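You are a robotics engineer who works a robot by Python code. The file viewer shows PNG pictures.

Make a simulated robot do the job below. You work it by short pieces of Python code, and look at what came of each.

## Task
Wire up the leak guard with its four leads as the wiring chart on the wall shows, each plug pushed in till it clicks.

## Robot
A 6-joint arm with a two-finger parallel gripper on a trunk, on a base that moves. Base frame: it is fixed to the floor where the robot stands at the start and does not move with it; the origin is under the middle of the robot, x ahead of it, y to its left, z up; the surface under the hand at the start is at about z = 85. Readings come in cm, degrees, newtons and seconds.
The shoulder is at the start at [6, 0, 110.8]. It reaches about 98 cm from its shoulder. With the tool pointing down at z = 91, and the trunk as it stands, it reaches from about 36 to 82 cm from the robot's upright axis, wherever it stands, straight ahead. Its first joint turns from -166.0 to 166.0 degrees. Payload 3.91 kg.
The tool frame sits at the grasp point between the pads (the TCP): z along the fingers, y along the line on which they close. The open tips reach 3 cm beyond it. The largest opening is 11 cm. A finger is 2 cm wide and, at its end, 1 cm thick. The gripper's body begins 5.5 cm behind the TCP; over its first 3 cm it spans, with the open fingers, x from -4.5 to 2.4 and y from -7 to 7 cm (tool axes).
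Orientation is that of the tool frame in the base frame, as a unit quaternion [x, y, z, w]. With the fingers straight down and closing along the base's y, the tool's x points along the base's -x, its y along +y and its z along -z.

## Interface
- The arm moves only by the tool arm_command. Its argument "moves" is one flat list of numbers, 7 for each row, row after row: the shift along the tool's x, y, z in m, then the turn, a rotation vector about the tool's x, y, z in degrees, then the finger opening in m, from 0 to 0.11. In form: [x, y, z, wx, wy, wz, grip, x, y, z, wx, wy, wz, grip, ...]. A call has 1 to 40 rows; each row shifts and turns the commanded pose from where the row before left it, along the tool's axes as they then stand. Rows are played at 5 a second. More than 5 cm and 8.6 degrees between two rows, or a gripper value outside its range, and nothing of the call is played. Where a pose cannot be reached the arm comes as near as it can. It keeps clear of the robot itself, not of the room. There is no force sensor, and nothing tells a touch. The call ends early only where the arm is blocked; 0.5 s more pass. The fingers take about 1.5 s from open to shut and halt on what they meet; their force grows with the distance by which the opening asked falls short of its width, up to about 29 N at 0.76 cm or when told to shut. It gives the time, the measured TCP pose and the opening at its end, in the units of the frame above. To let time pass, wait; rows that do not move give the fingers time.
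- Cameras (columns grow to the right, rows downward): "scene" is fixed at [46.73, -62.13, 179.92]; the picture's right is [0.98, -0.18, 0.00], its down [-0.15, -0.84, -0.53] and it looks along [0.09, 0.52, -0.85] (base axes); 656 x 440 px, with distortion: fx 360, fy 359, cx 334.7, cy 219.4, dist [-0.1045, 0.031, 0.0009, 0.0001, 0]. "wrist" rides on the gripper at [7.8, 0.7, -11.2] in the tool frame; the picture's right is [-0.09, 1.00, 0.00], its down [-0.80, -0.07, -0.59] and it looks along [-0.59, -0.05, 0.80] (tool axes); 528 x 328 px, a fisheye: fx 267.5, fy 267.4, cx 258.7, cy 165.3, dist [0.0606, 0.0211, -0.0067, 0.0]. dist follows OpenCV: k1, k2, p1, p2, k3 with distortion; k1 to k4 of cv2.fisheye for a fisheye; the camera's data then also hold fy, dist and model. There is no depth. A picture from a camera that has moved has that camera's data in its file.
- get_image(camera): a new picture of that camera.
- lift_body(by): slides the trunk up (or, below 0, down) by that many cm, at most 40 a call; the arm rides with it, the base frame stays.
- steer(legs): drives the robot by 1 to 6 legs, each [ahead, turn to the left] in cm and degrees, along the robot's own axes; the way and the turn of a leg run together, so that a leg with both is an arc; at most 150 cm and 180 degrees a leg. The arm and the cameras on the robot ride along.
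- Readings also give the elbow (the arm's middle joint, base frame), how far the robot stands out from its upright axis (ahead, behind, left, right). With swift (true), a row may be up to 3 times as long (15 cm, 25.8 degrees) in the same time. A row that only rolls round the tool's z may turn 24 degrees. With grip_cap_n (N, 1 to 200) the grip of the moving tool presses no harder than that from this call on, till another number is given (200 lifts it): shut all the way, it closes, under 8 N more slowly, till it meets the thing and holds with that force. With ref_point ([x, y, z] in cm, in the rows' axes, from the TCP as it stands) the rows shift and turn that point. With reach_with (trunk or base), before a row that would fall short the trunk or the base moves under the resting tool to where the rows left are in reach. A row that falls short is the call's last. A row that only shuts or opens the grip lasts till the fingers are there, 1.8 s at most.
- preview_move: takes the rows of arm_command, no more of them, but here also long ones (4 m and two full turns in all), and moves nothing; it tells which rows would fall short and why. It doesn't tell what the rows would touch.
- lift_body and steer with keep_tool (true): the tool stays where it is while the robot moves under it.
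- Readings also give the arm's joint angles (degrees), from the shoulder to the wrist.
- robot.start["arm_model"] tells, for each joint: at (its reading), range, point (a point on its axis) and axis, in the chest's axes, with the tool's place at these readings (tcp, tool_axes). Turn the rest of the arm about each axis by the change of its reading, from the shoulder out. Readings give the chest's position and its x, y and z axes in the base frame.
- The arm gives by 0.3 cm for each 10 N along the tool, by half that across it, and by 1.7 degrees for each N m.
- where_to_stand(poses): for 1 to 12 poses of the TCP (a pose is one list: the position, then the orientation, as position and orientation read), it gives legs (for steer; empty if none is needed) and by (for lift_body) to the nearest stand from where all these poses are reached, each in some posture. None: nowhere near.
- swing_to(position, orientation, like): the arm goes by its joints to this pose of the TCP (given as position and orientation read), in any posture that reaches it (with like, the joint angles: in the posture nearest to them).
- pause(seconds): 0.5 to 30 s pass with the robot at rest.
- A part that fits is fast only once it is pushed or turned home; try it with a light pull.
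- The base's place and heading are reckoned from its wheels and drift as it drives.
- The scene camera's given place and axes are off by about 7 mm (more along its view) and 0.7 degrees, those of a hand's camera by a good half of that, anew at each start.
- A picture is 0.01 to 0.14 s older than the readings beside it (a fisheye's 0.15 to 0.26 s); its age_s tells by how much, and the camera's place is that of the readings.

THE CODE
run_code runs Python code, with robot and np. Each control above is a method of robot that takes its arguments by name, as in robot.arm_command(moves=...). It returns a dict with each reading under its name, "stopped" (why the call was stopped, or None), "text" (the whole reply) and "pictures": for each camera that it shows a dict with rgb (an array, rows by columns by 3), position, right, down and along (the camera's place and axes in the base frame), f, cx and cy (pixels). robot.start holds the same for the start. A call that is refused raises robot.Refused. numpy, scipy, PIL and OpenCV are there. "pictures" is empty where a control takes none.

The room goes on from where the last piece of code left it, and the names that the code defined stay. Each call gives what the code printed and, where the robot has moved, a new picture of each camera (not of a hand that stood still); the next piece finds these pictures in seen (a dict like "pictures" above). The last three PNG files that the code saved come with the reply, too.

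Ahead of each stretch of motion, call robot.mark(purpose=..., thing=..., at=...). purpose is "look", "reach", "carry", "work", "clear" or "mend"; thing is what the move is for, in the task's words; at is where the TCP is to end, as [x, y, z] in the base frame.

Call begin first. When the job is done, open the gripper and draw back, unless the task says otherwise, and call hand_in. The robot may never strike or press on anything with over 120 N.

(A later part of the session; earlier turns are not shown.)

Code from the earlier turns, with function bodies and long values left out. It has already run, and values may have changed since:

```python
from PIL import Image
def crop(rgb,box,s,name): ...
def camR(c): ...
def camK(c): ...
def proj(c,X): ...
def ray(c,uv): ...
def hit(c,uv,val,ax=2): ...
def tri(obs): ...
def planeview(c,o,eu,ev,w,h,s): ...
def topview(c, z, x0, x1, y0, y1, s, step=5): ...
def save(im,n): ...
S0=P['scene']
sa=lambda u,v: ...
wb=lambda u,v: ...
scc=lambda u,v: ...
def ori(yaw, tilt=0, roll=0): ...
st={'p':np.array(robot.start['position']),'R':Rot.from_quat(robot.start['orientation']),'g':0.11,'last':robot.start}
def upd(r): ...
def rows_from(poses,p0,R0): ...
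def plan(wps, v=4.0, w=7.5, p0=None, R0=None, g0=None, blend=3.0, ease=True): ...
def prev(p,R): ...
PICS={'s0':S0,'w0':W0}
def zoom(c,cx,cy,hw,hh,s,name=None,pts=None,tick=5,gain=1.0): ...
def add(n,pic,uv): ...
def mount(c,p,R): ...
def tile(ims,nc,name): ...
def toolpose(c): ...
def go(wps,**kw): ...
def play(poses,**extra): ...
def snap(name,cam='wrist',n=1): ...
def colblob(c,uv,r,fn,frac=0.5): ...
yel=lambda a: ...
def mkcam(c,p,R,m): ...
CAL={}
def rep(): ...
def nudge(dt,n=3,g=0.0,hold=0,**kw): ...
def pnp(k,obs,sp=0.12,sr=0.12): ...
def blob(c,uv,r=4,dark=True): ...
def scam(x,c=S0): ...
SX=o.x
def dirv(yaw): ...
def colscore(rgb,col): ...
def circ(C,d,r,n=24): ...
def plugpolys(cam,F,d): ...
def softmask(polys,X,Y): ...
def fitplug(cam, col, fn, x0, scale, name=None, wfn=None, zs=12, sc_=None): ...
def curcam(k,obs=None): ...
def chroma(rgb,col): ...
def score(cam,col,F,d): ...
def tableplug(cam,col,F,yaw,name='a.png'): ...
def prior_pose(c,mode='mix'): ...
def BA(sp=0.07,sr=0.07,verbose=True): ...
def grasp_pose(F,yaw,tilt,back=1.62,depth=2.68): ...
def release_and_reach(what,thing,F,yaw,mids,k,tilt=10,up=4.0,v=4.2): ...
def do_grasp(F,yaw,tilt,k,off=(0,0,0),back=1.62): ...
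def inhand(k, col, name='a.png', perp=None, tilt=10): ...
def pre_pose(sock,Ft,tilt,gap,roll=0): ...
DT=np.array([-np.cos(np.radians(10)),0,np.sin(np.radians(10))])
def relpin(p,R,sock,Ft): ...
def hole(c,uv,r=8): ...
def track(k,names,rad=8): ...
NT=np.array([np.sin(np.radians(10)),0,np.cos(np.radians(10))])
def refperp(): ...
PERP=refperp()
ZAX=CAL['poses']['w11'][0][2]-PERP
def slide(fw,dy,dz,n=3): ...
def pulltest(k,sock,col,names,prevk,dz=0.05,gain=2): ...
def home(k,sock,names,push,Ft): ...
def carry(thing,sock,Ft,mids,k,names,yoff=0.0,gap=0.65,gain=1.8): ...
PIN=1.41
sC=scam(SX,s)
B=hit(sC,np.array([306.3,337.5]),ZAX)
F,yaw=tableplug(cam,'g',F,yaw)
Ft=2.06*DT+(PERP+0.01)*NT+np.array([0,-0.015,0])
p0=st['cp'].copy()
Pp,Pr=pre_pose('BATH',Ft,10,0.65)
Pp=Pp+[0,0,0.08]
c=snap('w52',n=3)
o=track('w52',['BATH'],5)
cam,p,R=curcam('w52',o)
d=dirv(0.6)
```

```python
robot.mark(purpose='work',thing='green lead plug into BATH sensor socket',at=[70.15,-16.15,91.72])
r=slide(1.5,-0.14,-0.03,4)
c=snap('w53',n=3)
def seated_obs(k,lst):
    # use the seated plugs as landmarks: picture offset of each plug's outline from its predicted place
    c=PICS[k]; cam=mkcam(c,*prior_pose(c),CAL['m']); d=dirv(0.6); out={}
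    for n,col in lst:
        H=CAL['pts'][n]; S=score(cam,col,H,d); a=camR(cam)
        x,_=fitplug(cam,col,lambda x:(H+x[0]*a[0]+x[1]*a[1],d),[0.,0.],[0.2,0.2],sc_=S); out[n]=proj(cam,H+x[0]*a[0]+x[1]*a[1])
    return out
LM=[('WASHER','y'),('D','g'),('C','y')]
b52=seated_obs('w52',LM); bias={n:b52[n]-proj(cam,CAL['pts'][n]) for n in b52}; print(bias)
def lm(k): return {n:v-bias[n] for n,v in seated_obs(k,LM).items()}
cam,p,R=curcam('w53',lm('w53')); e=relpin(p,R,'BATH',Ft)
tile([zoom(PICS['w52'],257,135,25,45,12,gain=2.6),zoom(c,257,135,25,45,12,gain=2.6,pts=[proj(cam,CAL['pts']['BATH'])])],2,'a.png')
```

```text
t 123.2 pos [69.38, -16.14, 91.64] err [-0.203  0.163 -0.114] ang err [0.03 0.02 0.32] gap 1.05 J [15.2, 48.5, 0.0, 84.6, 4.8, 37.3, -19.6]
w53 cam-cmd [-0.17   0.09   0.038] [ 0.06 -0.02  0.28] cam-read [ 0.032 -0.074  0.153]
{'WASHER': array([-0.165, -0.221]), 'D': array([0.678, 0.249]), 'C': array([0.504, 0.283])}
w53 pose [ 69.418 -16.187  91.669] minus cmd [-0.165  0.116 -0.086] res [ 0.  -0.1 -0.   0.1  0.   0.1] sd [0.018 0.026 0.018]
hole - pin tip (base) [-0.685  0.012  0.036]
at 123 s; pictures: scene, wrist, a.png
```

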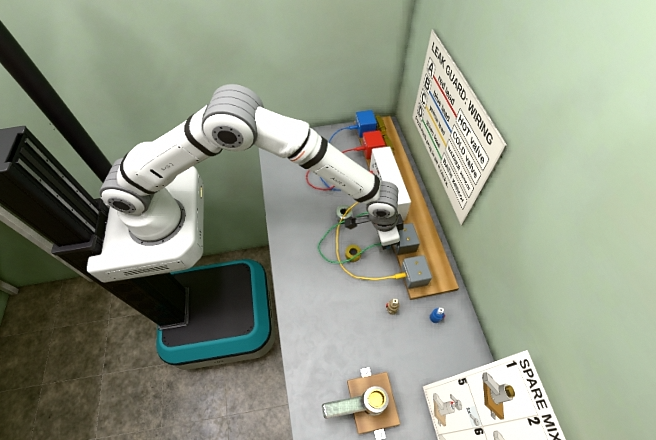

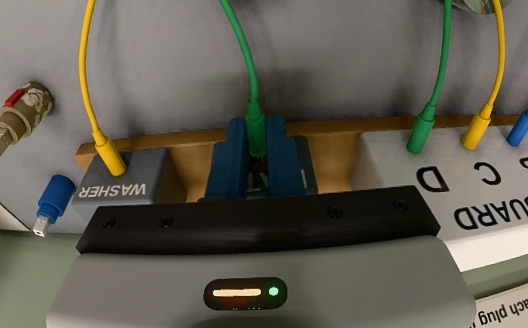

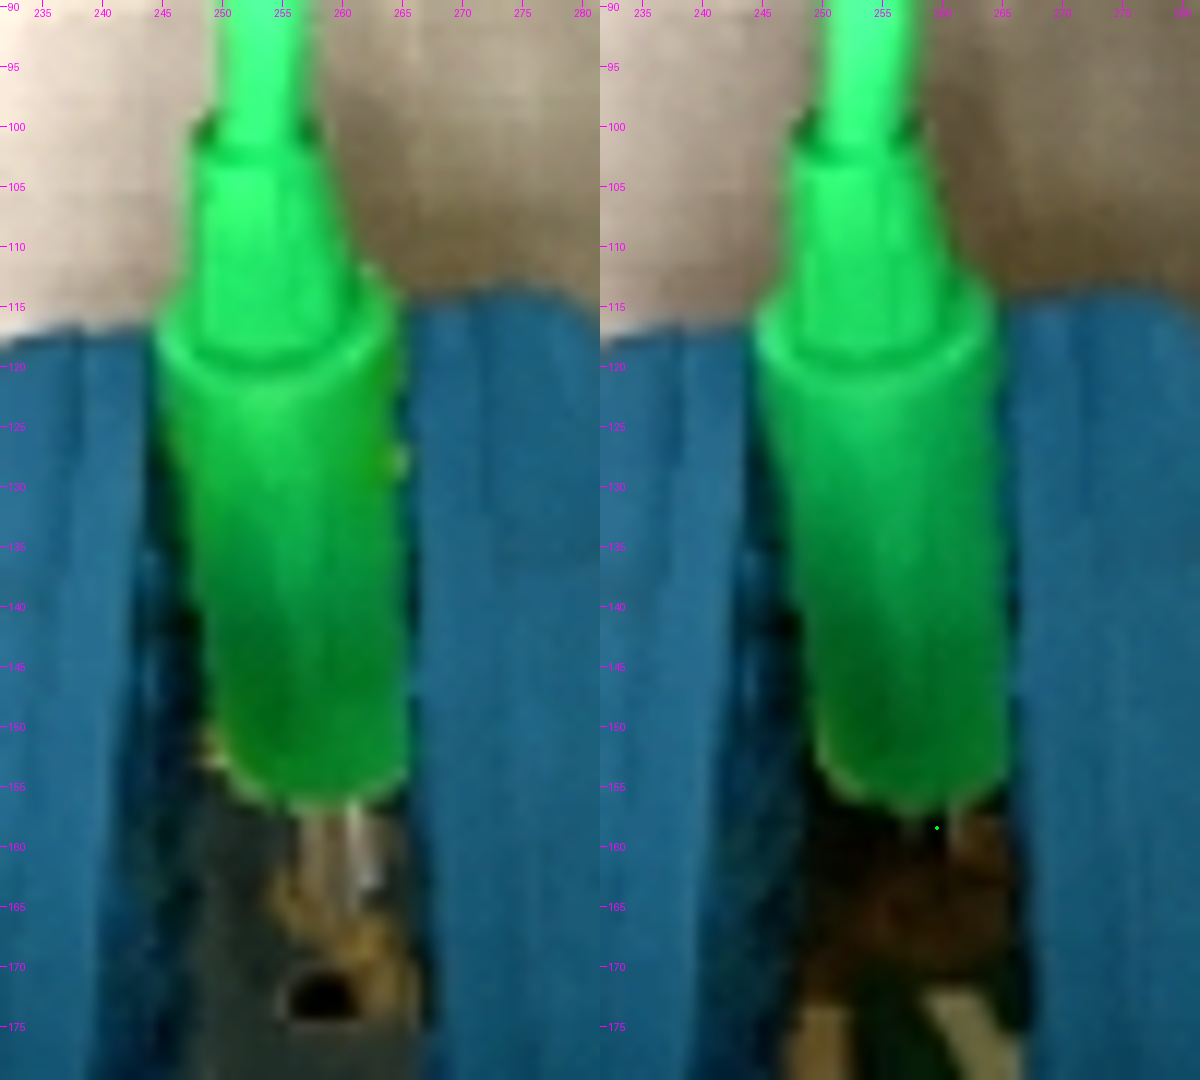

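```python
nudge([1.42,0.01,-0.03],4,hold=2)
c=snap('w54',n=3); cam,p,R=curcam('w54',lm('w54')); e=relpin(p,R,'BATH',Ft)
if -e[0]>PIN-0.13:
    robot.mark(purpose='work',thing='light pull on the green plug in BATH socket',at=[69.45,-16.3,91.75])
    nudge([-0.8,0,0.02],2)
    nudge([-0.75,0,0],3,hold=2,grip_cap_n=3)
    c=snap('w55',n=3); cam,p,R=curcam('w55',lm('w55')); H=CAL['pts']['BATH']; d=dirv(0.6)
    print('hole in tool',R.inv().apply(H-p))
    tile([zoom(PICS['w54'],257,135,25,45,12,gain=2.4),zoom(c,257,135,25,45,12,gain=2.4,pts=np.concatenate(plugpolys(cam,H-0.03*d,d)[:2]))],2,'a.png')
```

```text
t 124.5 pos [70.25, -16.21, 91.6] err [-0.753  0.083 -0.124] ang err [0.27 0.71 0.23] gap 1.05 J [15.0, 50.0, 0.0, 81.6, 4.2, 39.7, -18.7]
w54 cam-cmd [-0.733  0.041 -0.034] [0.16 0.64 0.12] cam-read [ 0.019 -0.043  0.091]
w54 pose [ 70.223 -16.191  91.701] minus cmd [-0.78   0.103 -0.024] res [-0.  -0.   0.  -0.  -0.   0.1] sd [0.017 0.025 0.017]
hole - pin tip (base) [-1.457  0.013  0.044]
t 125.2 pos [70.21, -16.2, 91.56] err [ 0.007  0.093 -0.184] ang err [ 0.05 -0.1   0.09] gap 1.05 J [15.1, 49.3, 0.0, 82.9, 4.6, 38.2, -19.2]
t 126.2 pos [69.55, -16.24, 91.45] err [ 0.097  0.053 -0.294] ang err [-0.16  0.01 -0.04] gap 1.19 J [15.1, 48.5, 0.0, 84.7, 4.2, 37.1, -18.9]
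w55 cam-cmd [ 0.036  0.241 -0.12 ] [-0.1  -0.02 -0.03] cam-read [-0.061  0.188  0.174]
w55 pose [ 69.507 -16.198  91.544] minus cmd [ 0.054  0.095 -0.2  ] res [-0. -0.  0.  0. -0. -0.] sd [0.018 0.026 0.018]
hole in tool [-2.204  0.043  3.026]
at 126 s; pictures: scene, wrist, a.png
```

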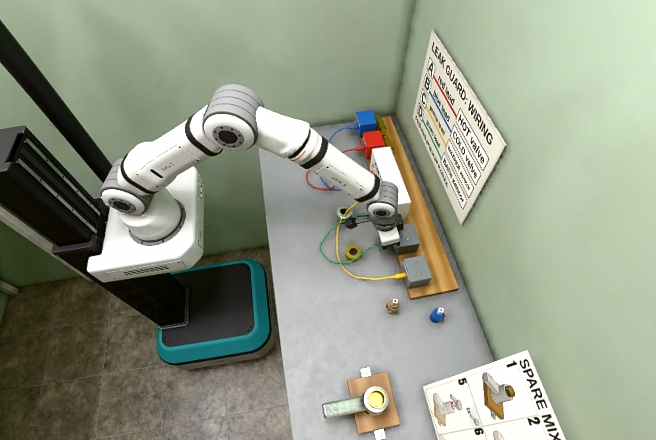

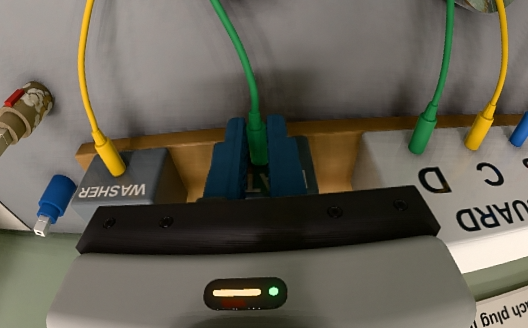

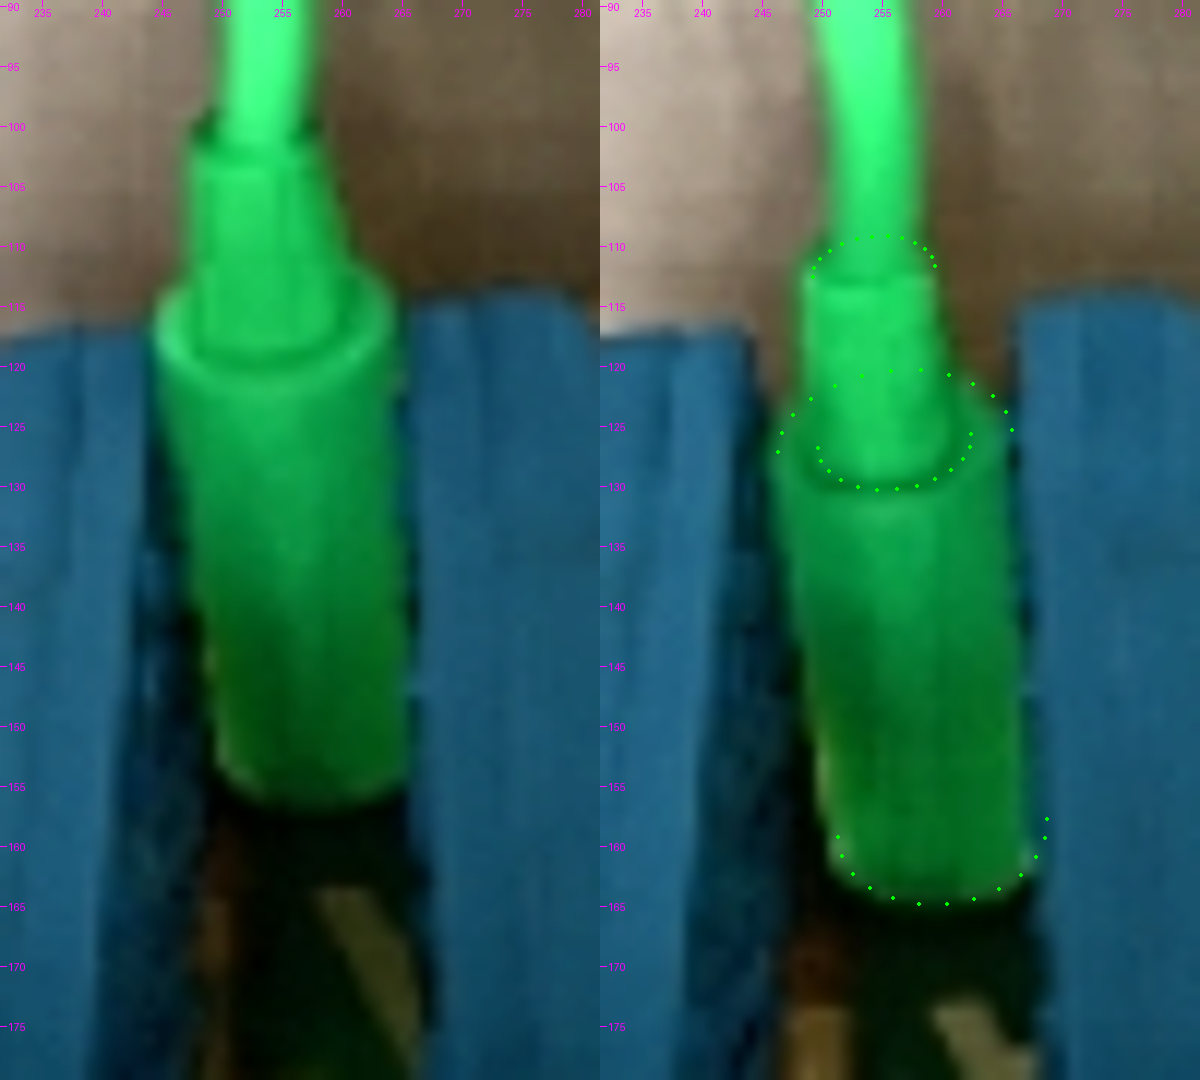

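```python
robot.mark(purpose='clear',thing='green plug in BATH socket',at=[55,-6,110])
p0=st['cp'].copy(); zt=st['cR'].apply([0,0,-1])
play([(p0,st['cR'],0.026)],grip_cap_n=200)
go([(p0+4.2*zt+[-0.3,0,0],st['cR'],0.028),((55,-6,110),ori(0,15),0.11)],v=3.5,hold=3,blend=2.2)
c=snap('w56',n=4); s=snap('s9','scene',n=12); sC=scam(SX,s)
cam,p,R=curcam('w56')
im=Image.fromarray(c['rgb']).crop((60,20,528,215)).rotate(180); im.resize((im.width*4,im.height*4),Image.BICUBIC).save('a.png')
ch=planeview(sC,[90,25,132],[0,-1,0],[0,0,-1],52,36,18); save(ch,'b.png')
T=np.vstack([topview(scam(SX,S0),85.35,35,88,-65,40,11),topview(sC,85.35,35,88,-65,40,11)]); save(T,'c.png')
```

```text
t 126.8 pos [69.29, -16.24, 91.7] err [-0.163  0.053 -0.044] ang err [-0.16  0.01 -0.04] gap 2.56 J [15.2, 48.4, 0.0, 84.9, 4.3, 37.1, -19.0]
t 129.5 pos [54.93, -5.91, 109.94] err [-0.07  0.09 -0.06] ang err [-0.13  0.18  0.1 ] gap 10.97 J [7.7, 12.3, 0.0, 114.7, 3.0, 38.3, -9.9]
w56 cam-cmd [-0.095  0.148 -0.071] [-0.19  0.23  0.1 ] cam-read [-0.025  0.058 -0.011]
at 130 s; pictures: scene, wrist, a.png, b.png, c.png
```

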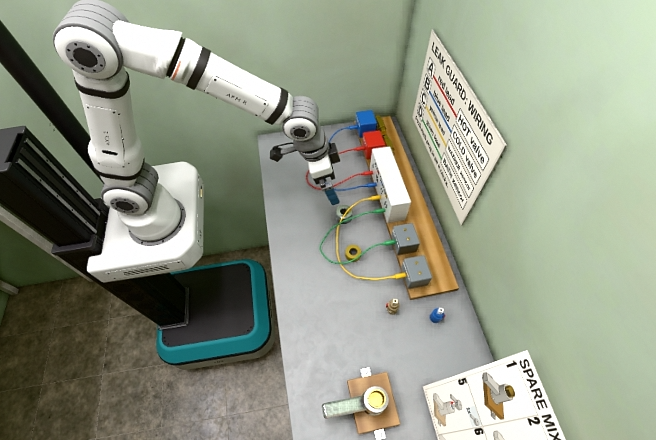

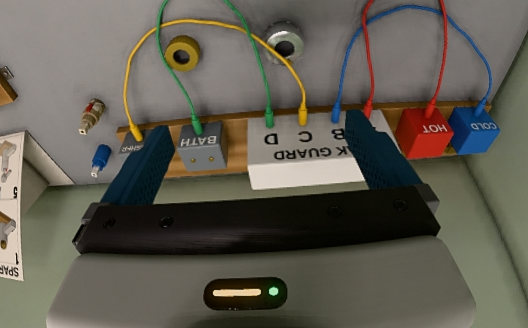

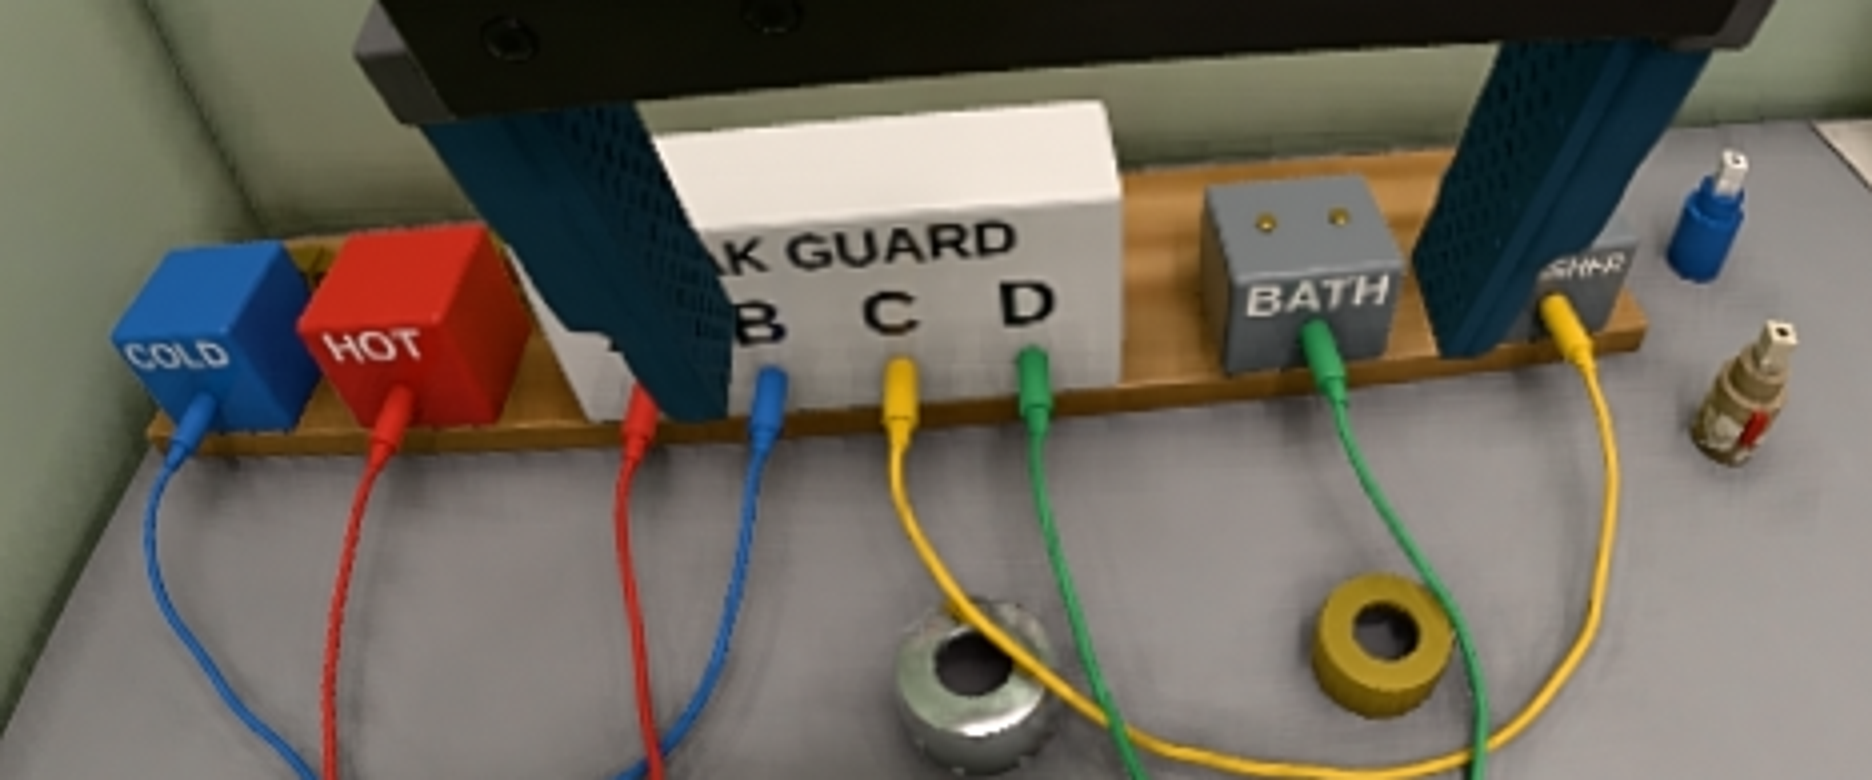

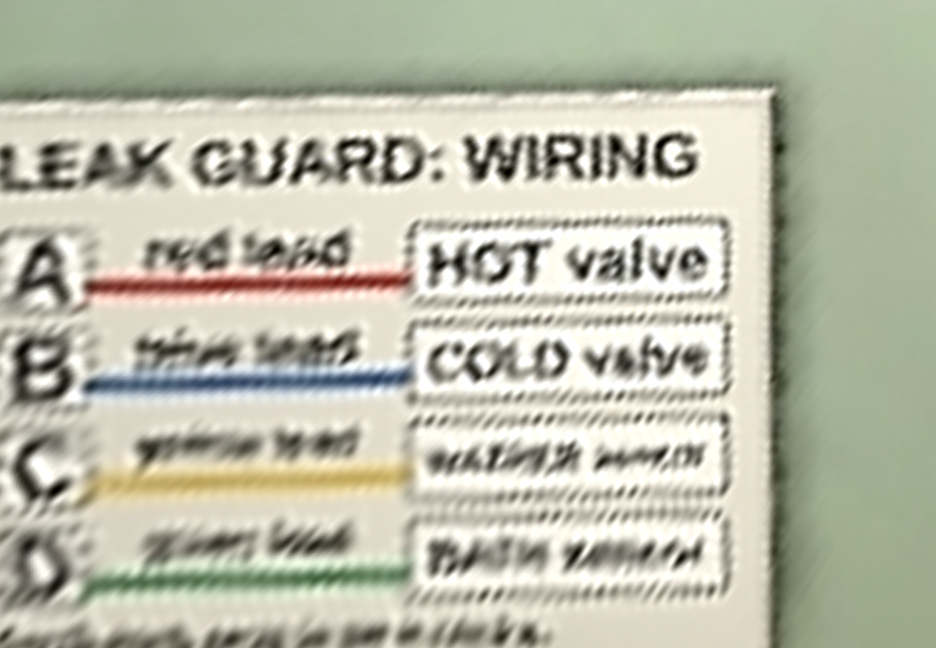

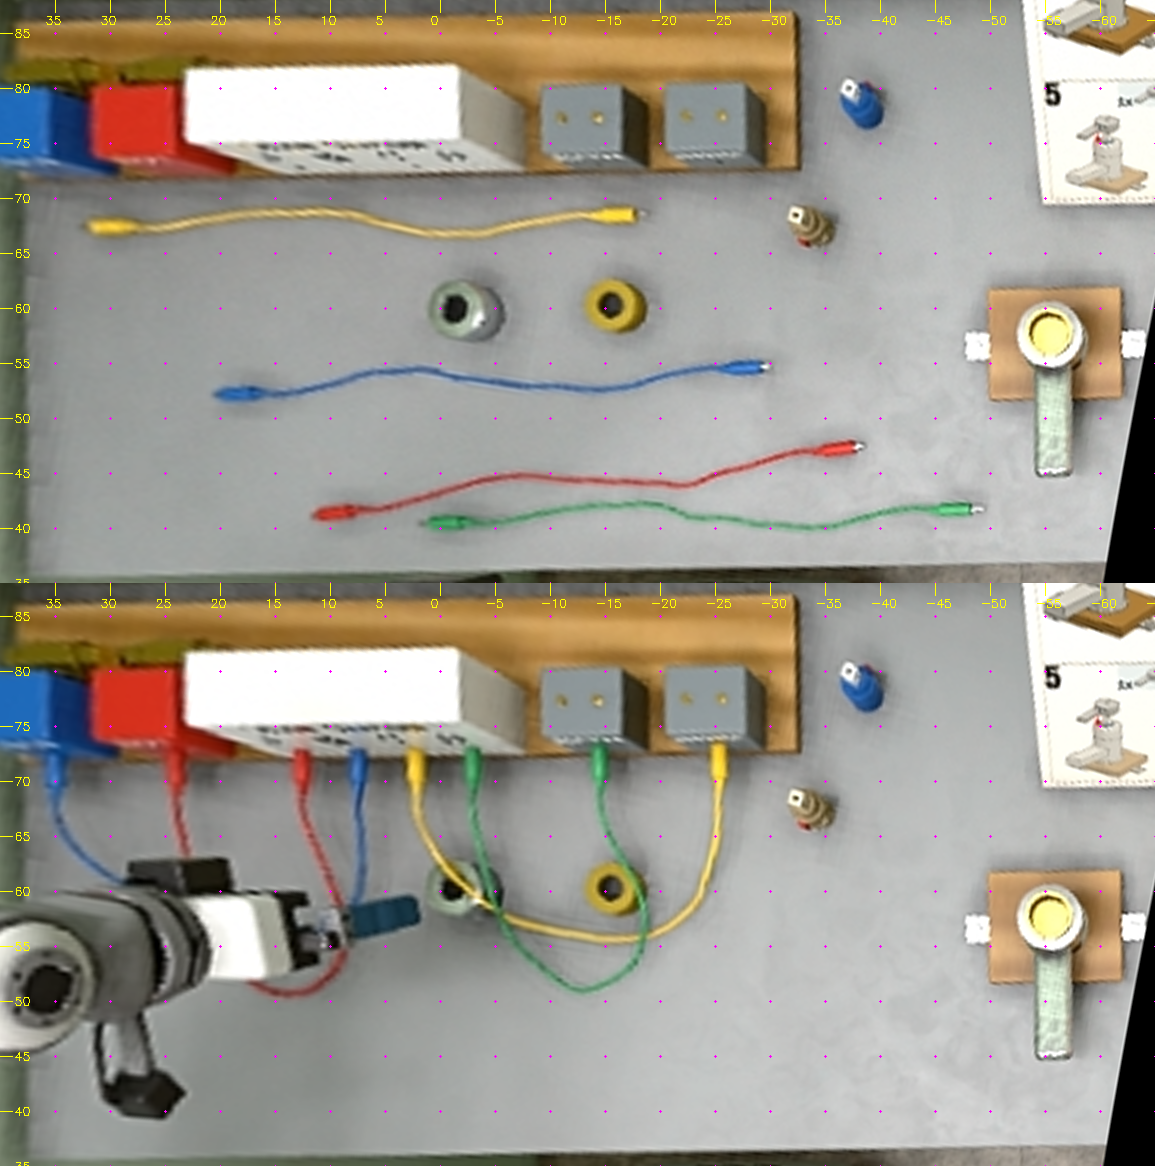

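Request:
hand_in()

```text
Handed in.
```

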